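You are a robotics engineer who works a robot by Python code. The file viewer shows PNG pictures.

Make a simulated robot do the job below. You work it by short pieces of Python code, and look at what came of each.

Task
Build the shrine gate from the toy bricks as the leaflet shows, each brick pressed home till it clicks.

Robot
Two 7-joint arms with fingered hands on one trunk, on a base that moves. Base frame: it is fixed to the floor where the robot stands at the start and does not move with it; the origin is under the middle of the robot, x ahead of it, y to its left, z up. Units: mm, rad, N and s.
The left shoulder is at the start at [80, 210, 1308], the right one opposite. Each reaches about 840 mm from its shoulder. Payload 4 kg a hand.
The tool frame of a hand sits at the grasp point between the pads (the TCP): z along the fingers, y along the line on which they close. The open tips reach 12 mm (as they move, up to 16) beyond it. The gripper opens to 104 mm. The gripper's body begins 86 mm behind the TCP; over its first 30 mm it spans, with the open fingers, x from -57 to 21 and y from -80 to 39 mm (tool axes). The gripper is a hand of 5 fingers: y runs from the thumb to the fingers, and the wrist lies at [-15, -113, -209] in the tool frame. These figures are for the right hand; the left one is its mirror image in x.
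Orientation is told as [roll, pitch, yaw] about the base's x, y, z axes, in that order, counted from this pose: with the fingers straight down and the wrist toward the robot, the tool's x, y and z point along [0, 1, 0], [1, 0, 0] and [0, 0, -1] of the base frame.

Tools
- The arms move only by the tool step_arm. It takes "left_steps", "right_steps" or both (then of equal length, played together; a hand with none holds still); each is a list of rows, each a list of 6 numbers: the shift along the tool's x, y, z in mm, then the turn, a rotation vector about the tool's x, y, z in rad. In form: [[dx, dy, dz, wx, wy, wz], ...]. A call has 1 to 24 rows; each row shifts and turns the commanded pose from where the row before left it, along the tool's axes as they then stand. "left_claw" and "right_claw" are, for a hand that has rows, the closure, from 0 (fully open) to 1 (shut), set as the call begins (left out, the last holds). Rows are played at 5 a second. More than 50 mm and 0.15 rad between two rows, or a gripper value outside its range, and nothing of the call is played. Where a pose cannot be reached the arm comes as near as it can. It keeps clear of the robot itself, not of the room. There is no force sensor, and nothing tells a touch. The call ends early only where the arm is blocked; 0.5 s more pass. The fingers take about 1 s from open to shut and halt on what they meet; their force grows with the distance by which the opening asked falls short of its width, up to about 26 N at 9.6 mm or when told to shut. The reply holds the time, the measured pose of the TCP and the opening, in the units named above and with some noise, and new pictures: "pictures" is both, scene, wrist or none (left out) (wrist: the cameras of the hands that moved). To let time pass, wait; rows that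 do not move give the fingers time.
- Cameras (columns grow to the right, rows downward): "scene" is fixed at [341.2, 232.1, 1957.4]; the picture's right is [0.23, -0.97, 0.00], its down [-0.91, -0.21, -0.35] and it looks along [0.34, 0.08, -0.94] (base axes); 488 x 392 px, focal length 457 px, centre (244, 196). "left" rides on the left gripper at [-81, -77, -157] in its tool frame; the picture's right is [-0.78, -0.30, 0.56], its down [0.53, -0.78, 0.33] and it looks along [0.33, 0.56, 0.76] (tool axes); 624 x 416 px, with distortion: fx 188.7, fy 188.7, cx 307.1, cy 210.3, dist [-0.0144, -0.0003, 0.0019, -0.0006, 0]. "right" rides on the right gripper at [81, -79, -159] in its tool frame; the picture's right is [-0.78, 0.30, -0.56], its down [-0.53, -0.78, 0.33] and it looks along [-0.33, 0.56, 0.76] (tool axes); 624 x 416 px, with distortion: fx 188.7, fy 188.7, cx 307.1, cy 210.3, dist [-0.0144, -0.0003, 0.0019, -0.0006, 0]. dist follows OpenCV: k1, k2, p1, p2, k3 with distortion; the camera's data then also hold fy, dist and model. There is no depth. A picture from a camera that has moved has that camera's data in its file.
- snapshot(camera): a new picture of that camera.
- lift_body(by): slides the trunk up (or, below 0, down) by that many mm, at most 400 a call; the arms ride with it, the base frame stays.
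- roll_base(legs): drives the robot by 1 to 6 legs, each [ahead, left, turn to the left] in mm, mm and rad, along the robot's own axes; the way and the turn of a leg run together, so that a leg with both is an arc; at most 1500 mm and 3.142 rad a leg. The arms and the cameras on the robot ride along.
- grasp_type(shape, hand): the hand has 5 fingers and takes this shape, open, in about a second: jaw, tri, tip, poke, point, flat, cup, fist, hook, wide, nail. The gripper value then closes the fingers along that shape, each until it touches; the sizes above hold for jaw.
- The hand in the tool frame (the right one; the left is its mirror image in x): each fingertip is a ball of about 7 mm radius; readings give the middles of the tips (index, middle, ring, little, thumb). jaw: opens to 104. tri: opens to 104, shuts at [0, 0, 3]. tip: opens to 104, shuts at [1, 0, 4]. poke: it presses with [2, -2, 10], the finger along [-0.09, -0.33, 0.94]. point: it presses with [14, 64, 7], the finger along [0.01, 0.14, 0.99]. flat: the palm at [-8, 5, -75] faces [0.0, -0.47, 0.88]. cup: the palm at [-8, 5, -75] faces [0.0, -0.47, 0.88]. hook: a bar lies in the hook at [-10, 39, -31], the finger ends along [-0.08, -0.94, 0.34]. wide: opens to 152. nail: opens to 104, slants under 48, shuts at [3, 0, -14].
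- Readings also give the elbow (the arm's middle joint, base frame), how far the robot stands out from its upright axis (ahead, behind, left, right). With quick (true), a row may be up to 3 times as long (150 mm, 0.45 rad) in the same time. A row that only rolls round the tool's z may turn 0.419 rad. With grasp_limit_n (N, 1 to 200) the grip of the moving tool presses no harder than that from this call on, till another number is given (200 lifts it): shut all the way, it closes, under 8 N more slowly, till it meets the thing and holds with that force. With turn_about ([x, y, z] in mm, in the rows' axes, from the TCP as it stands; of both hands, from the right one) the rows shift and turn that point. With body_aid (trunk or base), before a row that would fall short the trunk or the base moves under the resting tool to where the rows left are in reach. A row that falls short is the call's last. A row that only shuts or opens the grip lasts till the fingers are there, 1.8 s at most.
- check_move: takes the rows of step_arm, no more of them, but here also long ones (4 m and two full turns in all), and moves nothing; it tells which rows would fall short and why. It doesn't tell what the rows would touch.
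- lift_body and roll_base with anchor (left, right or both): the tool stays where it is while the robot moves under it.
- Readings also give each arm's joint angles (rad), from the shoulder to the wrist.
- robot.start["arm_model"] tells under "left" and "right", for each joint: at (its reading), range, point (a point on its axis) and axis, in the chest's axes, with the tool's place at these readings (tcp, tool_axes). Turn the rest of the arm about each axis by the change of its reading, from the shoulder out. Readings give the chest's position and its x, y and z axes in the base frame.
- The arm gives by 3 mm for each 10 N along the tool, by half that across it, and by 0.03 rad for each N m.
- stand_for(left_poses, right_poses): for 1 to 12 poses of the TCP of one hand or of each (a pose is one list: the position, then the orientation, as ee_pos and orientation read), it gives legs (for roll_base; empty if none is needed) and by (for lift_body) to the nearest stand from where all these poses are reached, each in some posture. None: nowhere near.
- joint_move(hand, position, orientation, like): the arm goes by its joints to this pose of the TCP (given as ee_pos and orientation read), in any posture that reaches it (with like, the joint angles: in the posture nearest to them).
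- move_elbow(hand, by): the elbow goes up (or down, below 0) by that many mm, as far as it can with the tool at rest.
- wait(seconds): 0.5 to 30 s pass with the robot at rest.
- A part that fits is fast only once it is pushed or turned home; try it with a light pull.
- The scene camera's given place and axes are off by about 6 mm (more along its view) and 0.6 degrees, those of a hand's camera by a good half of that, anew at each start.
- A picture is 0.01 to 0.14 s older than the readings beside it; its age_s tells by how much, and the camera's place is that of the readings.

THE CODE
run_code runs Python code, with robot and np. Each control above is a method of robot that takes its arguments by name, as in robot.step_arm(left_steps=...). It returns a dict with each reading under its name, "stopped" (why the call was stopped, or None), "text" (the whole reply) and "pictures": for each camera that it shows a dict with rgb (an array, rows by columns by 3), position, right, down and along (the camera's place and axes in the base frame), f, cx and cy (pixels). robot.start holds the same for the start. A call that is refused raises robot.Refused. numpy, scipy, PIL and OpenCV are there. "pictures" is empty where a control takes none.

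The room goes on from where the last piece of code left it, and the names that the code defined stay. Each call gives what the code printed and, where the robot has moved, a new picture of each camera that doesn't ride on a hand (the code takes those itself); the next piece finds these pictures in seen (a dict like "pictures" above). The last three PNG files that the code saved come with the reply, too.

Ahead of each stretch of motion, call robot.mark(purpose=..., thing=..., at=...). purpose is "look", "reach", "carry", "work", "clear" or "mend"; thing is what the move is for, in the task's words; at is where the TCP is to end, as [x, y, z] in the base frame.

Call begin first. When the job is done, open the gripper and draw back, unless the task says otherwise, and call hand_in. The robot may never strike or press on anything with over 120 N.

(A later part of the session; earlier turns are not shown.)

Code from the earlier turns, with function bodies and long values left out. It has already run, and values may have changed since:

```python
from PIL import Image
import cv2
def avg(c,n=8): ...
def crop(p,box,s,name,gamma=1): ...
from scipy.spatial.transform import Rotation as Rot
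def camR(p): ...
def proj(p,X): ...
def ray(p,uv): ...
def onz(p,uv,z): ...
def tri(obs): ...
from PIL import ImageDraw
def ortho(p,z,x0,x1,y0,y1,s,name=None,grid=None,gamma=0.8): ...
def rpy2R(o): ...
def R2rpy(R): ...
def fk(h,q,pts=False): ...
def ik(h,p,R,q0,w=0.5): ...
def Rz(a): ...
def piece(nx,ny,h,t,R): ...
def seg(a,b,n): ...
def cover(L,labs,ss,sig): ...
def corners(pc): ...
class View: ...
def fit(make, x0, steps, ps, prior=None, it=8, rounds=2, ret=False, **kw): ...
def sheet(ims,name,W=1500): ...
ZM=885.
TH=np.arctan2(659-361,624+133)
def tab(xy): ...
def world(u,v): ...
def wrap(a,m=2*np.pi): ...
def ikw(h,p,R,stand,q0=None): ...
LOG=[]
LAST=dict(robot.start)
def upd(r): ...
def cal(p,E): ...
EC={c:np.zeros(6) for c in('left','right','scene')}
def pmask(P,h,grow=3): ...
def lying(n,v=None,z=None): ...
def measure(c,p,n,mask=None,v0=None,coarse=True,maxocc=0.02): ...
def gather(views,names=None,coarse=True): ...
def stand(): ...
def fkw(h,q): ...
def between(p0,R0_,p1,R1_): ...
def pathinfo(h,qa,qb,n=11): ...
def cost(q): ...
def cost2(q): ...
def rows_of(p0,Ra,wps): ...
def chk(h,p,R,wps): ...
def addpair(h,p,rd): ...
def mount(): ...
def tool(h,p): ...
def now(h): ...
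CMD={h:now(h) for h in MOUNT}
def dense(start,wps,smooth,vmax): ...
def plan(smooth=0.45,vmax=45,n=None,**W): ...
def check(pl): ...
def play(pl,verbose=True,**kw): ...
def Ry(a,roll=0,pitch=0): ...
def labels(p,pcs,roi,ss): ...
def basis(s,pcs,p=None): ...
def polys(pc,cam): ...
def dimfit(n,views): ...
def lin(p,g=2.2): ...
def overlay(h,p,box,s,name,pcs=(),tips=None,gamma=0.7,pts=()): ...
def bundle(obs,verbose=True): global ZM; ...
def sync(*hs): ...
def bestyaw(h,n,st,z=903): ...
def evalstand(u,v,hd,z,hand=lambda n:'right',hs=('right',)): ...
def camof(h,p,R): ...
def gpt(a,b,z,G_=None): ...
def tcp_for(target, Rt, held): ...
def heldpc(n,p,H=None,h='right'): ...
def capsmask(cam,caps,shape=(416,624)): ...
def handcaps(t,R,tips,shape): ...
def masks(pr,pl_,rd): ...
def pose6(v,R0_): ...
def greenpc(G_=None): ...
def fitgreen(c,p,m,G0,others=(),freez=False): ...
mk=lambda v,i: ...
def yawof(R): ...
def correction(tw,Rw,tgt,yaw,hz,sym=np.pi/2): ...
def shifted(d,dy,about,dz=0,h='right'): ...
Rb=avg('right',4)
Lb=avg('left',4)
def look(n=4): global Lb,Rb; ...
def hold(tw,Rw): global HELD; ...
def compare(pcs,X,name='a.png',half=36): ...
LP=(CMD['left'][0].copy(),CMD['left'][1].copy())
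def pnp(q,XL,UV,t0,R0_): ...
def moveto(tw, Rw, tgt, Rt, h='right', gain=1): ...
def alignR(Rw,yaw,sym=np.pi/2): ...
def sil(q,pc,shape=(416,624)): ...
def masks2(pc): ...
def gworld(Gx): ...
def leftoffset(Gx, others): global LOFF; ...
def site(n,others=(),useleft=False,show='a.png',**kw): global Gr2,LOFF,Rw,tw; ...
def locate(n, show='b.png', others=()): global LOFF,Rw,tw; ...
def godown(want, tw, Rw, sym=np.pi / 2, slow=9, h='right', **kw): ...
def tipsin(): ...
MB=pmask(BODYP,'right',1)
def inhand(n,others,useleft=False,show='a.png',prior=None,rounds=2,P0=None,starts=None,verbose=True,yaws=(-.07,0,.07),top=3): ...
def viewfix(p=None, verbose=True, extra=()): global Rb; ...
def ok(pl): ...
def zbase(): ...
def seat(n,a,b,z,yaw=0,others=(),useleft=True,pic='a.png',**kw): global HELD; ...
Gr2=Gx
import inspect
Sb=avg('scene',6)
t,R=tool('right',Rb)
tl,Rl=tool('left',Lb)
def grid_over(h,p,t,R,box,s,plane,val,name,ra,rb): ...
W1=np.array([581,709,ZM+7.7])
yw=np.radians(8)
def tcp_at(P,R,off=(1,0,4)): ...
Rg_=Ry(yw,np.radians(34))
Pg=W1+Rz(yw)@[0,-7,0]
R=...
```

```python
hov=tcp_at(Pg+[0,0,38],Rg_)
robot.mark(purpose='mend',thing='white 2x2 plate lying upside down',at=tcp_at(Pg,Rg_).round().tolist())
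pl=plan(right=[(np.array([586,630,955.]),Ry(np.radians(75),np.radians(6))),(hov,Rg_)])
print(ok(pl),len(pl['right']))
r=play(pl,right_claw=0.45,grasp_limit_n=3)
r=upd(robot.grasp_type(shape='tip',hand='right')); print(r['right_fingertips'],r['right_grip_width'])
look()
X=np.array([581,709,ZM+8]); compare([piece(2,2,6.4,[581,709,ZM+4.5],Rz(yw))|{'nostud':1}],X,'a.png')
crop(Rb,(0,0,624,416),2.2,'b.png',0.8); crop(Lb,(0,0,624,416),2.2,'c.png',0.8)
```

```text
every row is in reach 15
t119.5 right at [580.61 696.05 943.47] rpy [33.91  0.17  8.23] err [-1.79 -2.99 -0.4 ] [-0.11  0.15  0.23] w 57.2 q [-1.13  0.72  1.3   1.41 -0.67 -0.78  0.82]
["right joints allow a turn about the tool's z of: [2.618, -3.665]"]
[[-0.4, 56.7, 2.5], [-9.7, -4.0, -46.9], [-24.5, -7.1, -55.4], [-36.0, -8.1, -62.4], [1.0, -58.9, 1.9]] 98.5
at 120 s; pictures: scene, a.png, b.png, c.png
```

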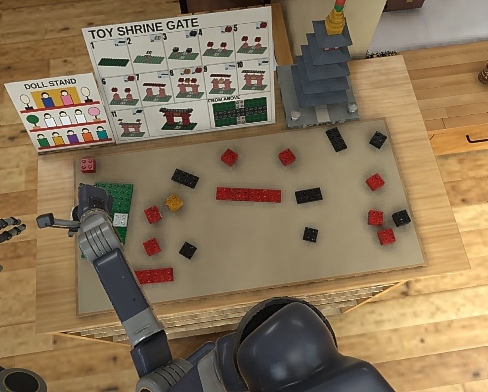

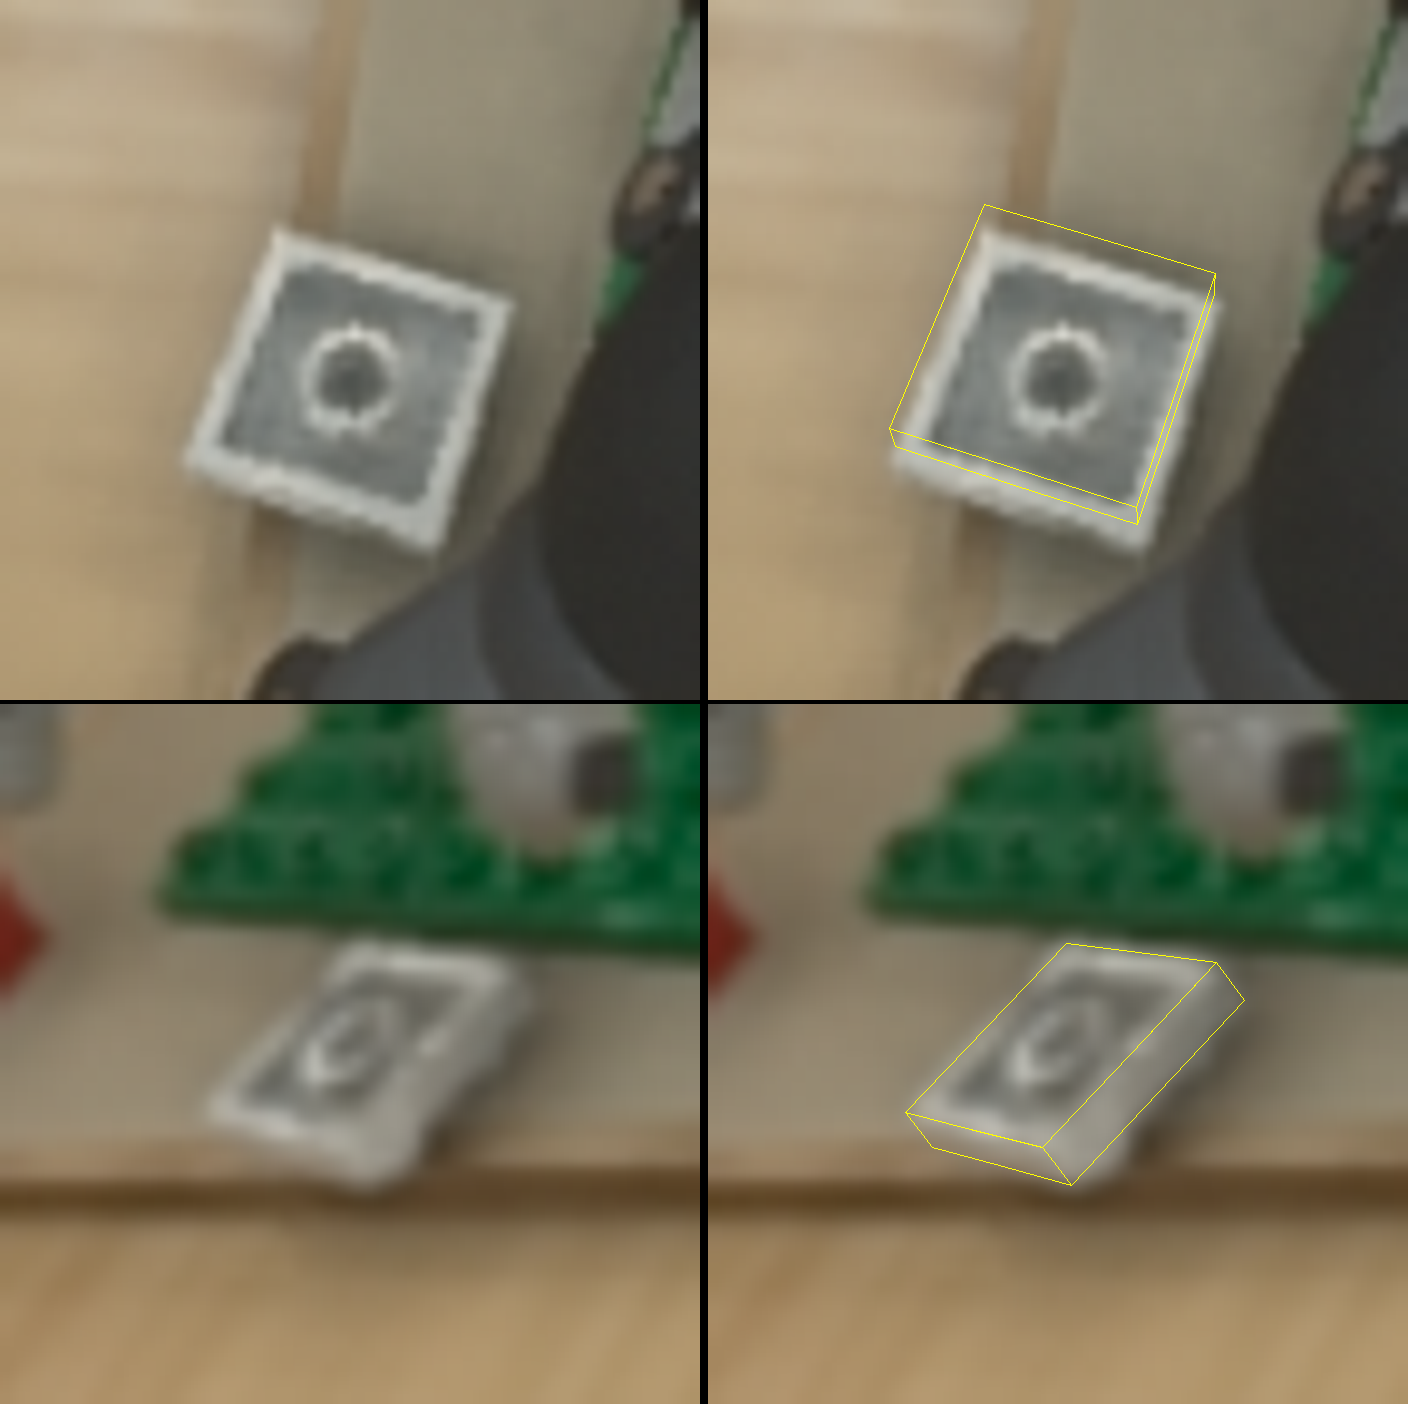

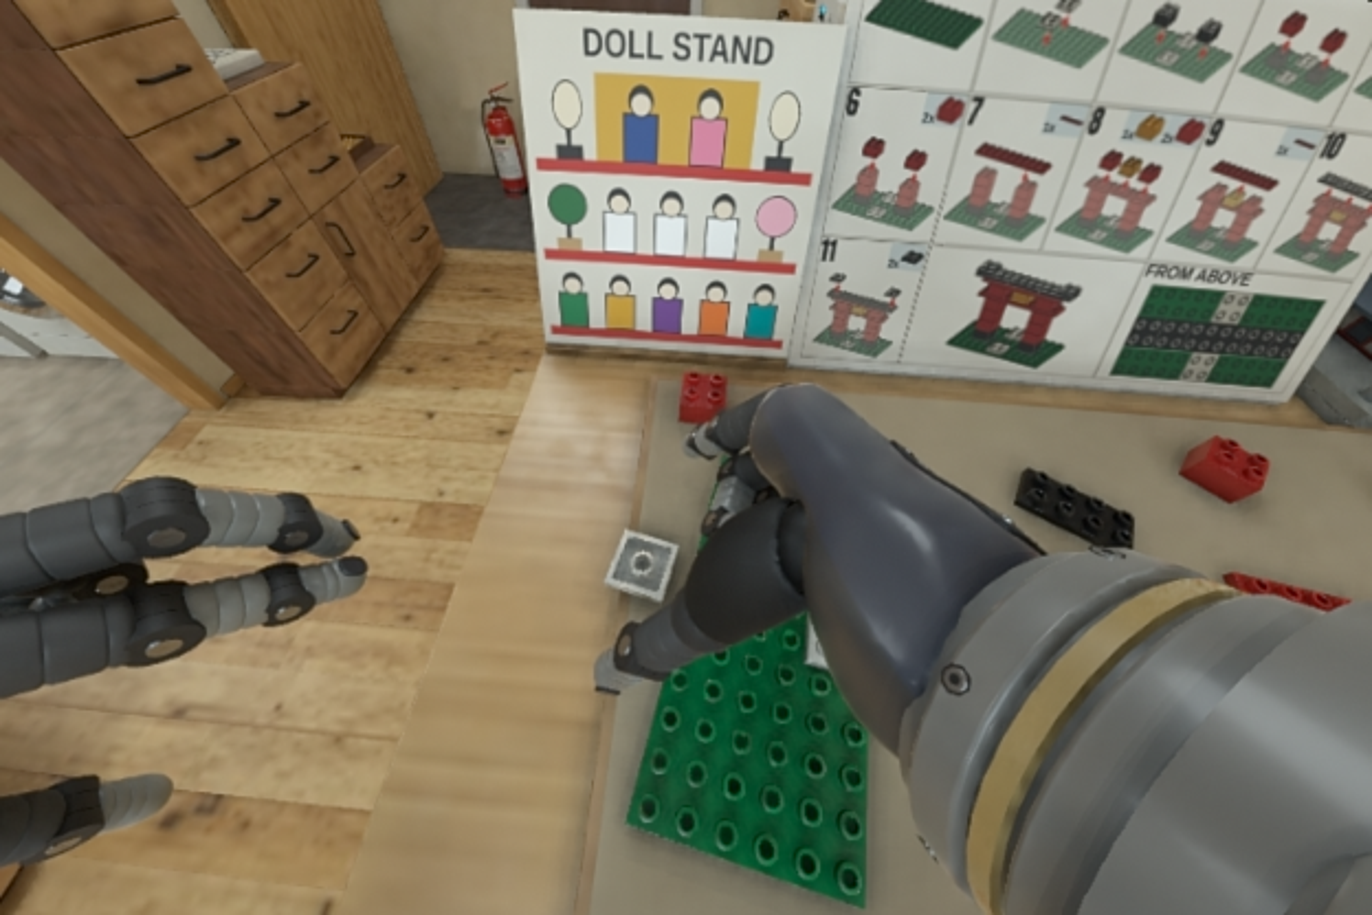

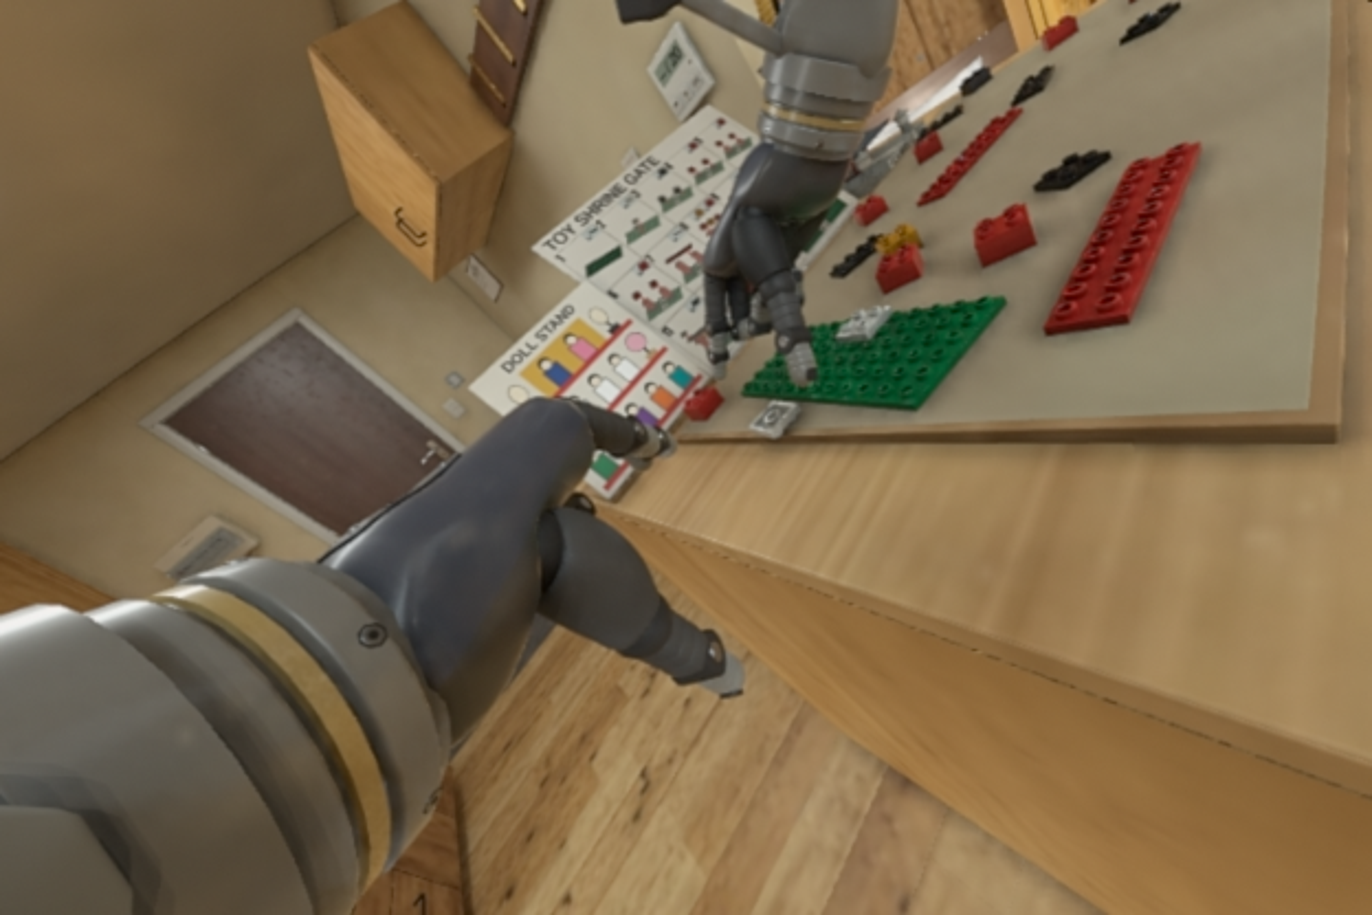

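```python
q=cal(Rb,EC['right']); u0=proj(q,X).round().astype(int)-36; s=350/36
f2=lambda P:(np.array(P,float)+.5)/s-.5+u0
inner=f2([(290,262),(482,317),(421,505),(219,443)]); outer=f2([(277,228),(513,297),(437,535),(184,453)])
t,R=tool('right',Rb)
m=MB.copy(); M=np.zeros((416,624),np.uint8); cv2.fillPoly(M,[np.array([[270,320],[268,295],[300,272],[315,240],[310,190],[360,170],[624,170],[624,416],[400,416],[400,335],[365,305],[360,285],[310,303],[295,315]])],1); m|=M>0
w2=piece(2,2,6.4,gpt(0,-32,ZM+6.4,Gr2),Rz(Gr2[2]))
Gx,V=fitgreen('right',Rb,m,Gr2[:3]+[-2,-1,0],[w2],True); print(Gr2.round(3),Gx.round(3))
for z in (ZM+10.9,ZM+10.9+Gx[3]):
  for P in (inner,outer):
    A=onz(q,P,z); d=np.roll(A,-1,0)-A; print(A.mean(0).round(2),np.linalg.norm(d,axis=1).round(1),np.degrees(wrap(np.arctan2(d[:,1],d[:,0]),np.pi/2)).round(1))
print(t,CMD['right'][0])
sheet([V.show(4)],'a.png')
```

```text
[583.993 633.336   0.176  -0.001] [581.366 631.855   0.17   -0.78 ]
[577.81 706.74 906.31] [25.4 24.7 25.3 24.6] [9.  8.8 8.8 9. ]
[578.4  707.07 906.31] [31.6 31.2 31.7 30.9] [8.5 8.6 8.  8.4]
[578.07 706.91 905.53] [25.5 24.8 25.4 24.7] [9.  8.8 8.8 9. ]
[578.66 707.24 905.53] [31.7 31.3 31.8 31. ] [8.5 8.6 8.  8.4]
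[580.55474187 695.97340933 943.27135448] [582.40088988 699.03215058 943.86804838]
at 120 s; pictures: a.png
```

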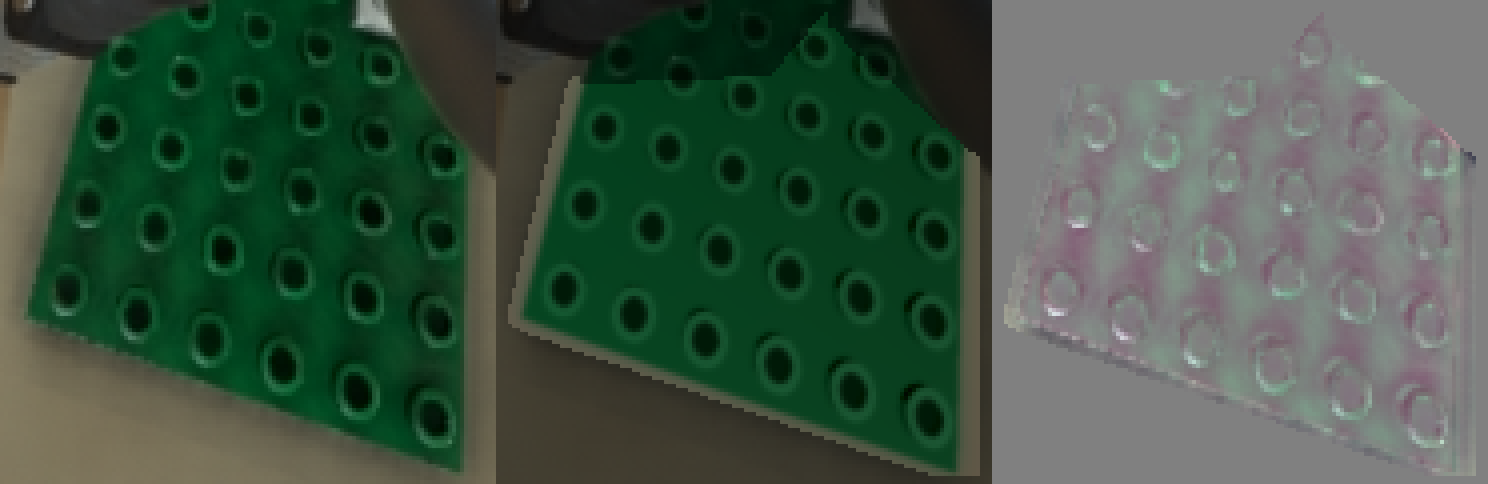

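```python
Pg=np.array([578.4,707.1,894.6+7.9])+Rz(np.radians(8.7))@[0,-7,0]
Rg_=Ry(np.radians(8.6),np.radians(34))
dcmd=CMD['right'][0]-t
pl=plan(right=[(tcp_at(Pg+[0,0,14],Rg_)+dcmd,Rg_,9)],smooth=0.3)
r=play(pl,right_claw=0.57,grasp_limit_n=3); print(r['right_fingertips'])
look(); t,R=tool('right',Rb); T=np.array(r['right_fingertips'])
wp=piece(2,2,6.4,[578.4,707.1,894.6+4.5],Rz(np.radians(8.7)))|{'nostud':1}
print([(wp['R'].T@(t+R@T[k]-wp['t'])).round(1) for k in (0,4)])
ims=[]
for h,p,hf in(('right',Rb,60),('left',Lb,40)):
    u=proj(cal(p,EC[h]),wp['t']).round().astype(int); box=(u[0]-hf,u[1]-hf,u[0]+hf,u[1]+hf)
    ims+=[overlay(h,p,box,350/hf,None,[]),overlay(h,p,box,350/hf,None,[wp],pts=[t+R@T[0],t+R@T[4]])]
sheet(ims,'a.png')
```

```text
t121.7 right at [580.34 698.3  918.93] rpy [33.77  0.22  8.88] err [-1.42 -1.9  -0.92] [-0.27  0.19  0.29] w 46.4 q [-1.12  0.69  1.31  1.35 -0.66 -0.71  0.84]
["right joints allow a turn about the tool's z of: [2.443, -3.665]"]
[[0.0, 29.6, 3.9], [-9.7, -4.0, -46.9], [-24.5, -7.1, -55.4], [-36.0, -8.1, -62.4], [-0.3, -31.1, 2.9]]
[array([30.2, -6.7, 16.5]), array([-30.5,  -7.7,  17.4])]
at 122 s; pictures: scene, a.png
```

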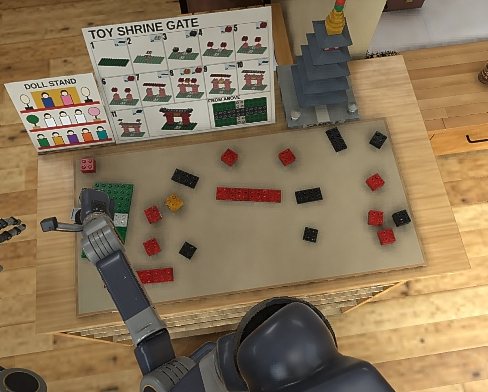

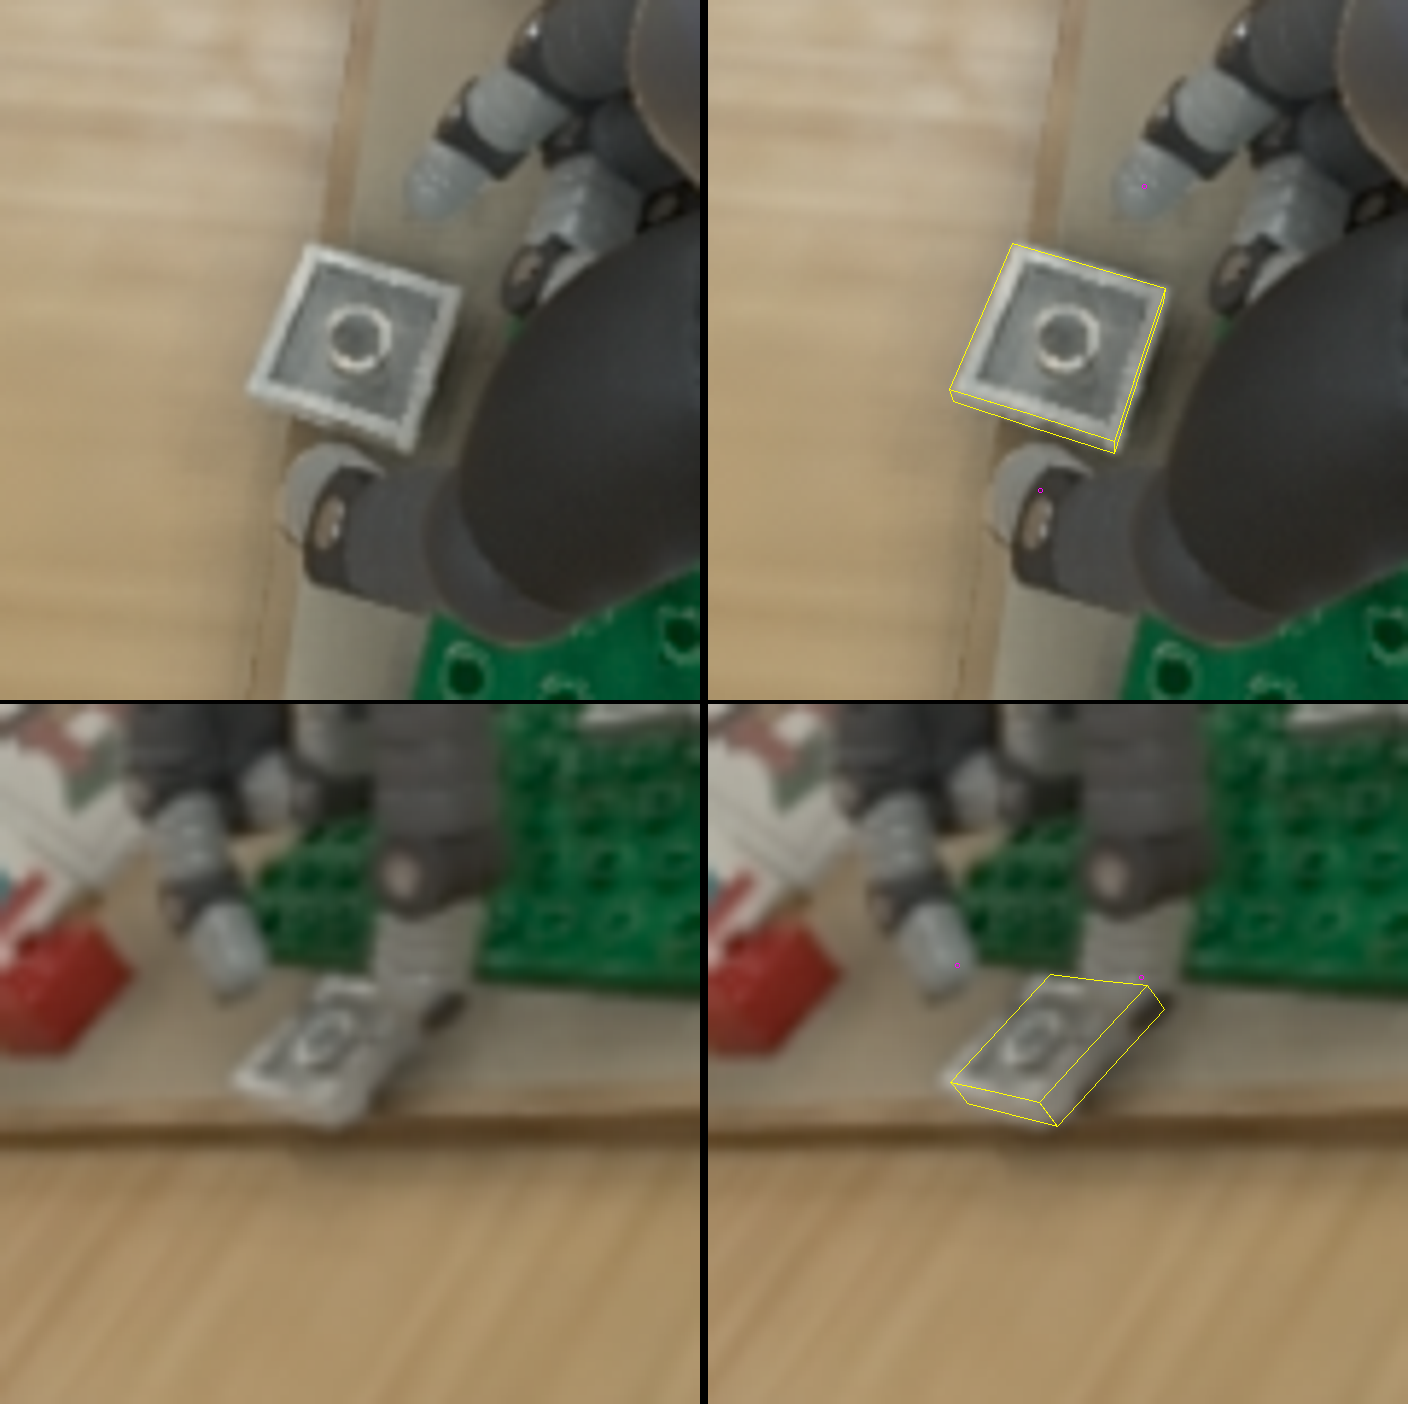

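```python
p,R=CMD['right']
r=play(plan(right=[(p+[0,0,-13.6],R,8)],smooth=0.3))
p,R=CMD['right']
r=play({'right':[(p,R)]*3},right_claw=0.755,grasp_limit_n=3); print(r['right_fingertips'])
def show2(X,pcs=(),hf=(60,40),name='a.png'):
    t,R=tool('right',Rb); T=np.array(LAST['right_fingertips']); ims=[]
    for h,p,k in(('right',Rb,hf[0]),('left',Lb,hf[1])):
        u=proj(cal(p,EC[h]),X).round().astype(int); box=(u[0]-k,u[1]-k,u[0]+k,u[1]+k)
        ims+=[overlay(h,p,box,350/k,None,[]),overlay(h,p,box,350/k,None,pcs,pts=[t+R@T[0],t+R@T[4]])]
    sheet(ims,name)
look(); t,R=tool('right',Rb); T=np.array(r['right_fingertips'])
print([(wp['R'].T@(t+R@T[k]-wp['t'])).round(1) for k in (0,4)])
show2(wp['t'],[wp],(45,30))
```

```text
t122.8 right at [581.15 699.05 906.54] rpy [33.98  0.2   8.8 ] err [-0.62 -1.15  0.28] [-0.05  0.2   0.2 ] w 45.1 q [-1.11  0.67  1.31  1.31 -0.65 -0.68  0.85]
["right joints allow a turn about the tool's z of: [2.443, -3.491]"]
t123.9 right at [582.13 696.98 907.53] rpy [33.83  0.17  8.77] err [ 0.37 -3.23  1.27] [-0.19  0.15  0.17] w 27.6 q [-1.11  0.67  1.31  1.31 -0.65 -0.68  0.85]
["right joints allow a turn about the tool's z of: [2.443, -3.491]"]
[[-0.7, 18.0, 4.6], [-8.0, -3.7, -48.4], [-24.4, -7.4, -57.3], [-36.3, -8.1, -63.6], [0.8, -21.0, 2.2]]
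[array([20.1, -8.6,  4.2]), array([-18.8,  -8.7,   7.1])]
at 124 s; pictures: scene, a.png
```

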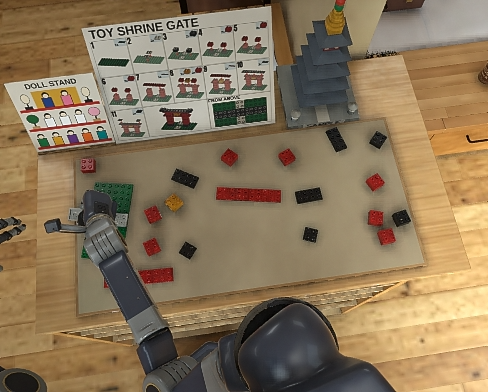

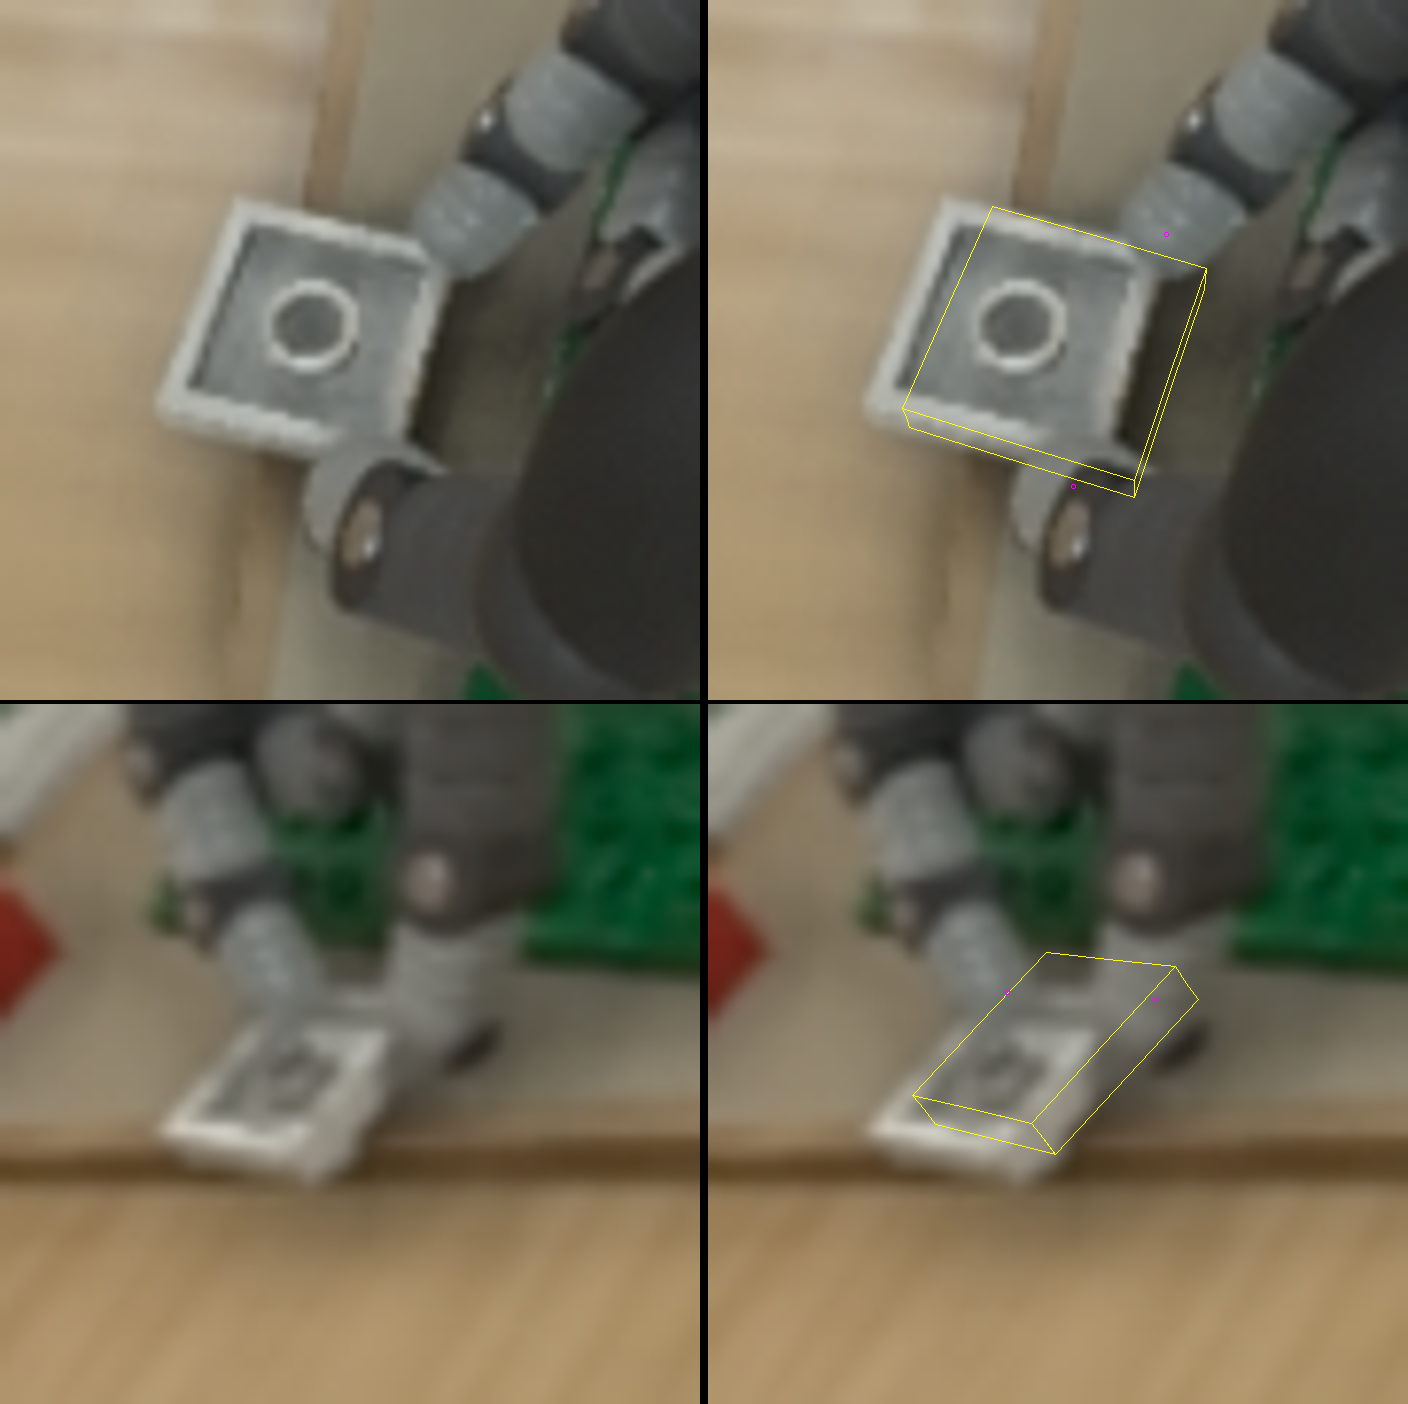

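```python
q=cal(Rb,EC['right']); u0=proj(q,wp['t']).round().astype(int)-45; s=350/45
f2=lambda P:(np.array(P,float)+.5)/s-.5+u0
XL=np.array([[12.55,12.55,0],[-12.55,12.55,0],[15.8,15.8,0],[-15.8,15.8,0],[15.8,-15.8,0],[0,0,0],[12.55,-12.55,0]])
UV=f2([(247,222),(187,388),(237,197),(157,405),(449,260),(313,325),(424,268)])
tt,RR,res=pnp(q,XL,UV,np.array([578,714,905.5]),Rz(.15)); print(tt.round(1),np.degrees(Rot.from_matrix(RR).as_euler('xyz')).round(1),res)
print(onz(q,UV,905.5+1).round(1))
print('table coords of centre',tab(tt),'edge', [tab(onz(q,f2(P),894.6+1)).round(1) for P in ((308,180),(345,180),(320,20),(372,20))])
u=proj(q,wp['t']).round().astype(int); crop(Rb,(u[0]-40,u[1]-30,u[0]+30,u[1]+35),16,'a.png',0.8)
u=proj(cal(Lb,EC['left']),wp['t']).round().astype(int); crop(avg('left',10),(u[0]-25,u[1]-25,u[0]+25,u[1]+20),22,'b.png',0.8)
```

```text
[577.6 713.  904.2] [ 7.1  0.3 13.1] [ 0.3  0.1  0.3 -0.1 -0.4 -0.  -0.1 -0.1  0.3 -0.4 -0.3  0.3 -0.1  0.3]
[[586.6 727.9 906.5]
 [562.2 722.3 906.5]
 [589.4 731.2 906.5]
 [558.5 724.4 906.5]
 [593.9 700.3 906.5]
 [577.1 712.1 906.5]
 [591.2 702.8 906.5]]
table coords of centre [234.12834171 410.21367736] edge [array([261.8, 415.1]), array([262.3, 409.6]), array([291.8, 417.4]), array([292.6, 409. ])]
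at 124 s; pictures: a.png, b.png
```

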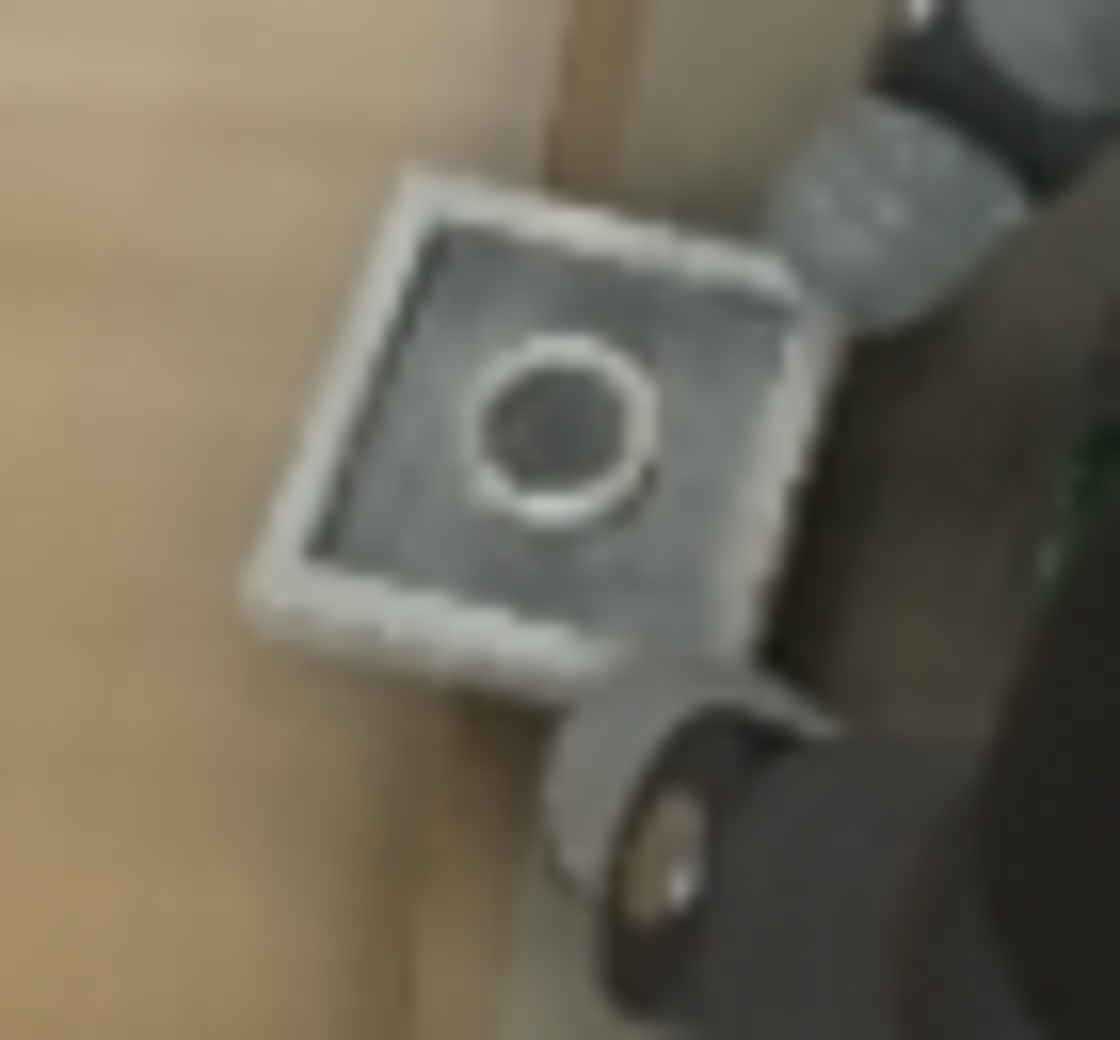

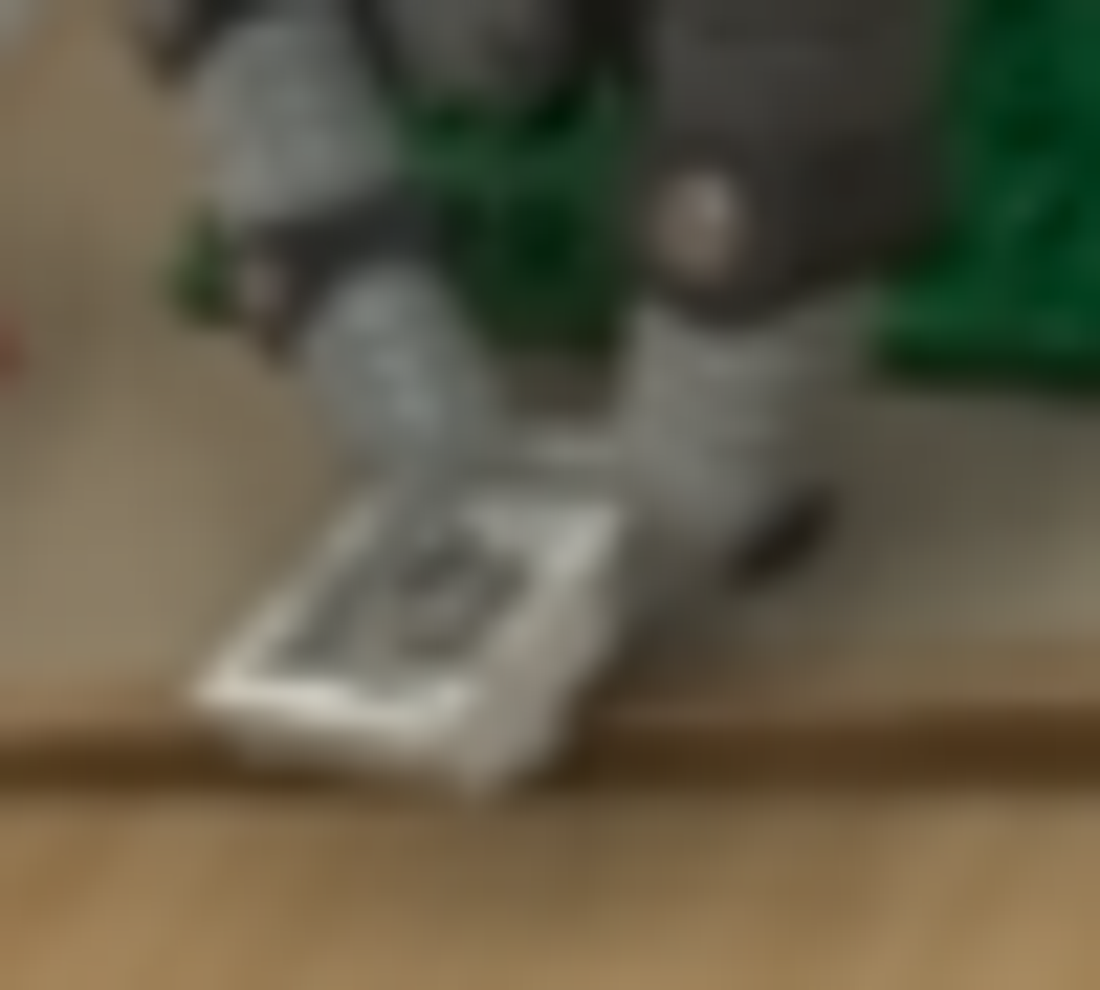

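```python
crop(Rb,(230,150,450,416),4.5,'a.png',0.8)
def thumbmask():
    t,R=tool('right',Rb); T=np.array(LAST['right_fingertips']); W=lambda v:t+R@np.array(v,float)
    C=[(W(T[4]),W(T[4]+[0,-8,-25]),13),(W(T[4]+[0,-8,-25]),W([0,-40,-60]),14),(W([0,-40,-60]),W([-3,-50,-100]),21),(W(T[0]),W(T[0]+[3,15,-40]),11),(W([-10,-4,-48]),W([-10,20,-28]),14)]
    return capsmask(cal(Rb,EC['right']),C)|MB
m=thumbmask(); m[:270]=True
Gx,V=fitgreen('right',Rb,m,Gx[:3],[w2],True); print(Gx.round(3))
sheet([V.show(4)],'b.png')
t,R=tool('right',Rb); T=np.array(LAST['right_fingertips']); print([(t+R@T[k]-[0,0,ZM+Gx[3]]).round(1) for k in (0,4)])
for r in LOG[-4:]: print(r['time'],r['right_ee_pos'],r['right_joint angles'],r['chest position'])
```

```text
[582.825 631.926   0.168  -0.867]
[array([599.6, 701.7,   8.7]), array([561.1, 695.6,  11.7])]
120.4 [581.5, 695.9, 943.5] [-1.127, 0.716, 1.3, 1.408, -0.665, -0.775, 0.819] [153.7, 258.5, 1308.6]
121.7 [579.3, 700.1, 920.1] [-1.117, 0.688, 1.306, 1.347, -0.656, -0.714, 0.84] [153.7, 258.5, 1308.6]
122.8 [581.0, 698.7, 908.5] [-1.11, 0.672, 1.309, 1.314, -0.649, -0.681, 0.852] [151.8, 256.9, 1309.2]
123.9 [581.8, 697.7, 907.7] [-1.108, 0.672, 1.311, 1.314, -0.653, -0.682, 0.852] [152.0, 256.8, 1309.1]
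at 124 s; pictures: a.png, b.png
```

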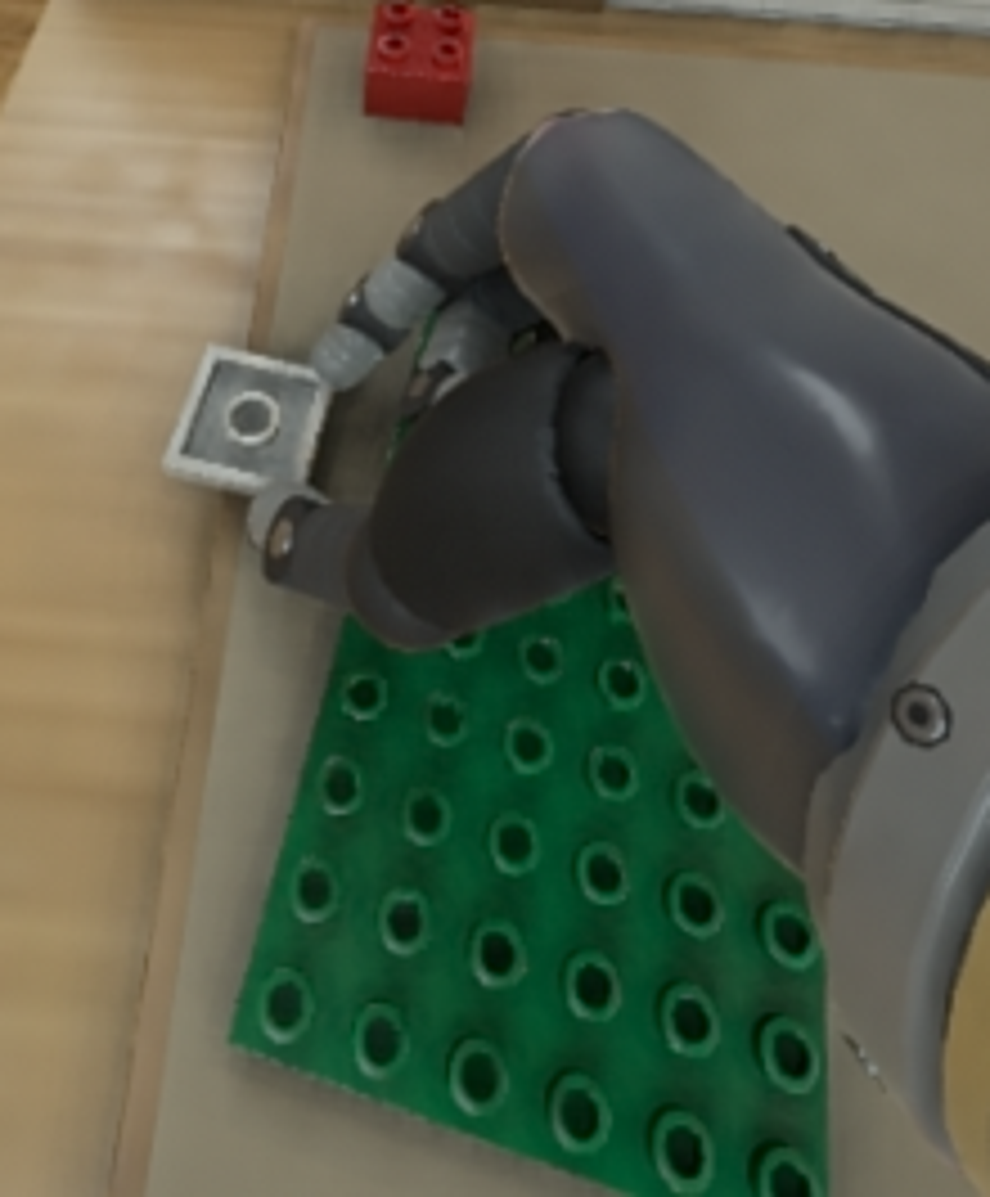

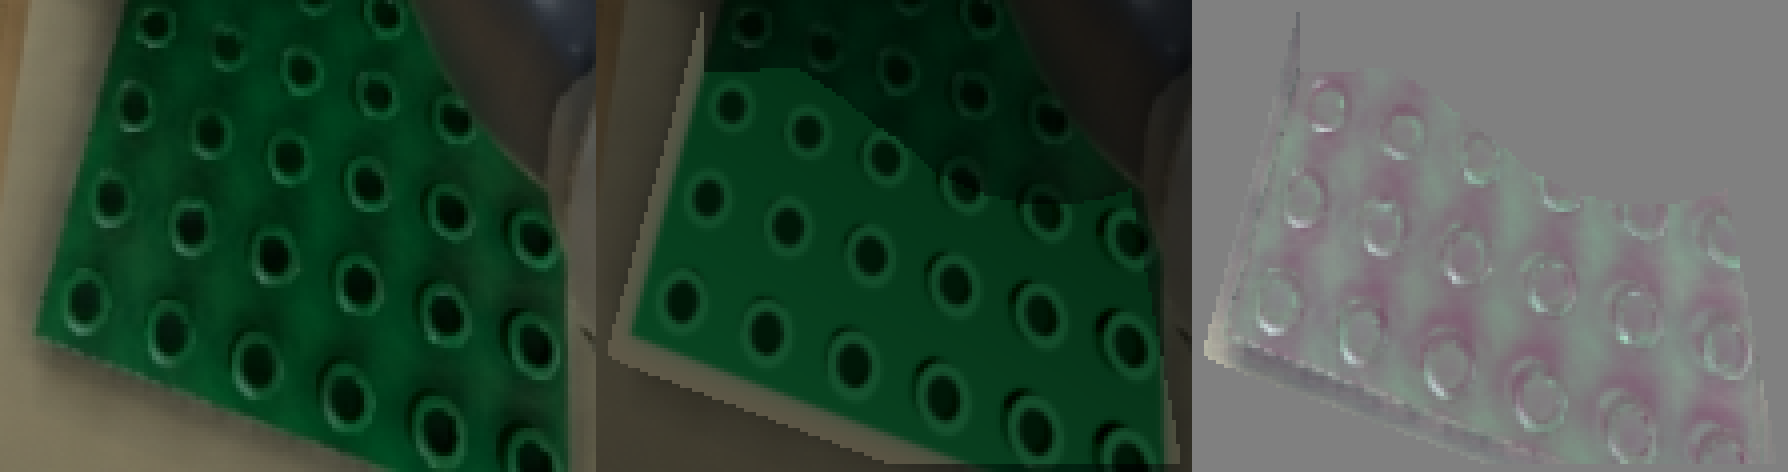

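```python
p,R=CMD['right']
Rg_=Ry(np.radians(11),np.radians(33),np.radians(1.5))
print('thumb minus index height',(Rg_@np.array([1,-42,-1.5]))[2])
if (Rg_@np.array([1,-42,-1.5]))[2]>1.5: Rg_=Ry(np.radians(11),np.radians(33),np.radians(-1.5)); print((Rg_@np.array([1,-42,-1.5]))[2])
d=np.array([-2.5,13.0,-0.5])
r=play({'right':[(p,R),(p,R),(p+d*.3,R),(p+d*.7,Rg_),(p+d,Rg_)]},right_claw=0.57,grasp_limit_n=3); print(r['right_fingertips'])
look(); wp=piece(2,2,6.4,[577.6,713,894.6+4.5],Rz(np.radians(12)))|{'nostud':1}
m=thumbmask(); m[:270]=True
Gx,V=fitgreen('right',Rb,m,Gx[:3],[w2],True); print(Gx.round(3))
t,R=tool('right',Rb); T=np.array(LAST['right_fingertips']); print([(t+R@T[k]-[0,0,ZM+Gx[3]]).round(1) for k in (0,4)])
show2(wp['t'],[wp],(45,30))
```

```text
thumb minus index height 2.901458994483144
0.7025953366217994
t125.9 right at [576.94 710.82 906.53] rpy [32.99 -1.04 11.63] err [-2.33 -2.39  0.78] [-0.1   0.45  0.63] w 44.2 q [-1.08  0.68  1.27  1.27 -0.65 -0.66  0.82]
["right joints allow a turn about the tool's z of: [2.269, -3.142]"]
[[-0.6, 29.5, 4.1], [-7.6, -3.2, -46.9], [-24.3, -6.5, -55.0], [-36.0, -9.3, -61.9], [0.0, -30.2, 3.9]]
[581.642 632.905   0.17   -1.715]
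[array([605.5, 718.5,   9.6]), array([547. , 706.8,   9. ])]
at 126 s; pictures: scene, a.png
```

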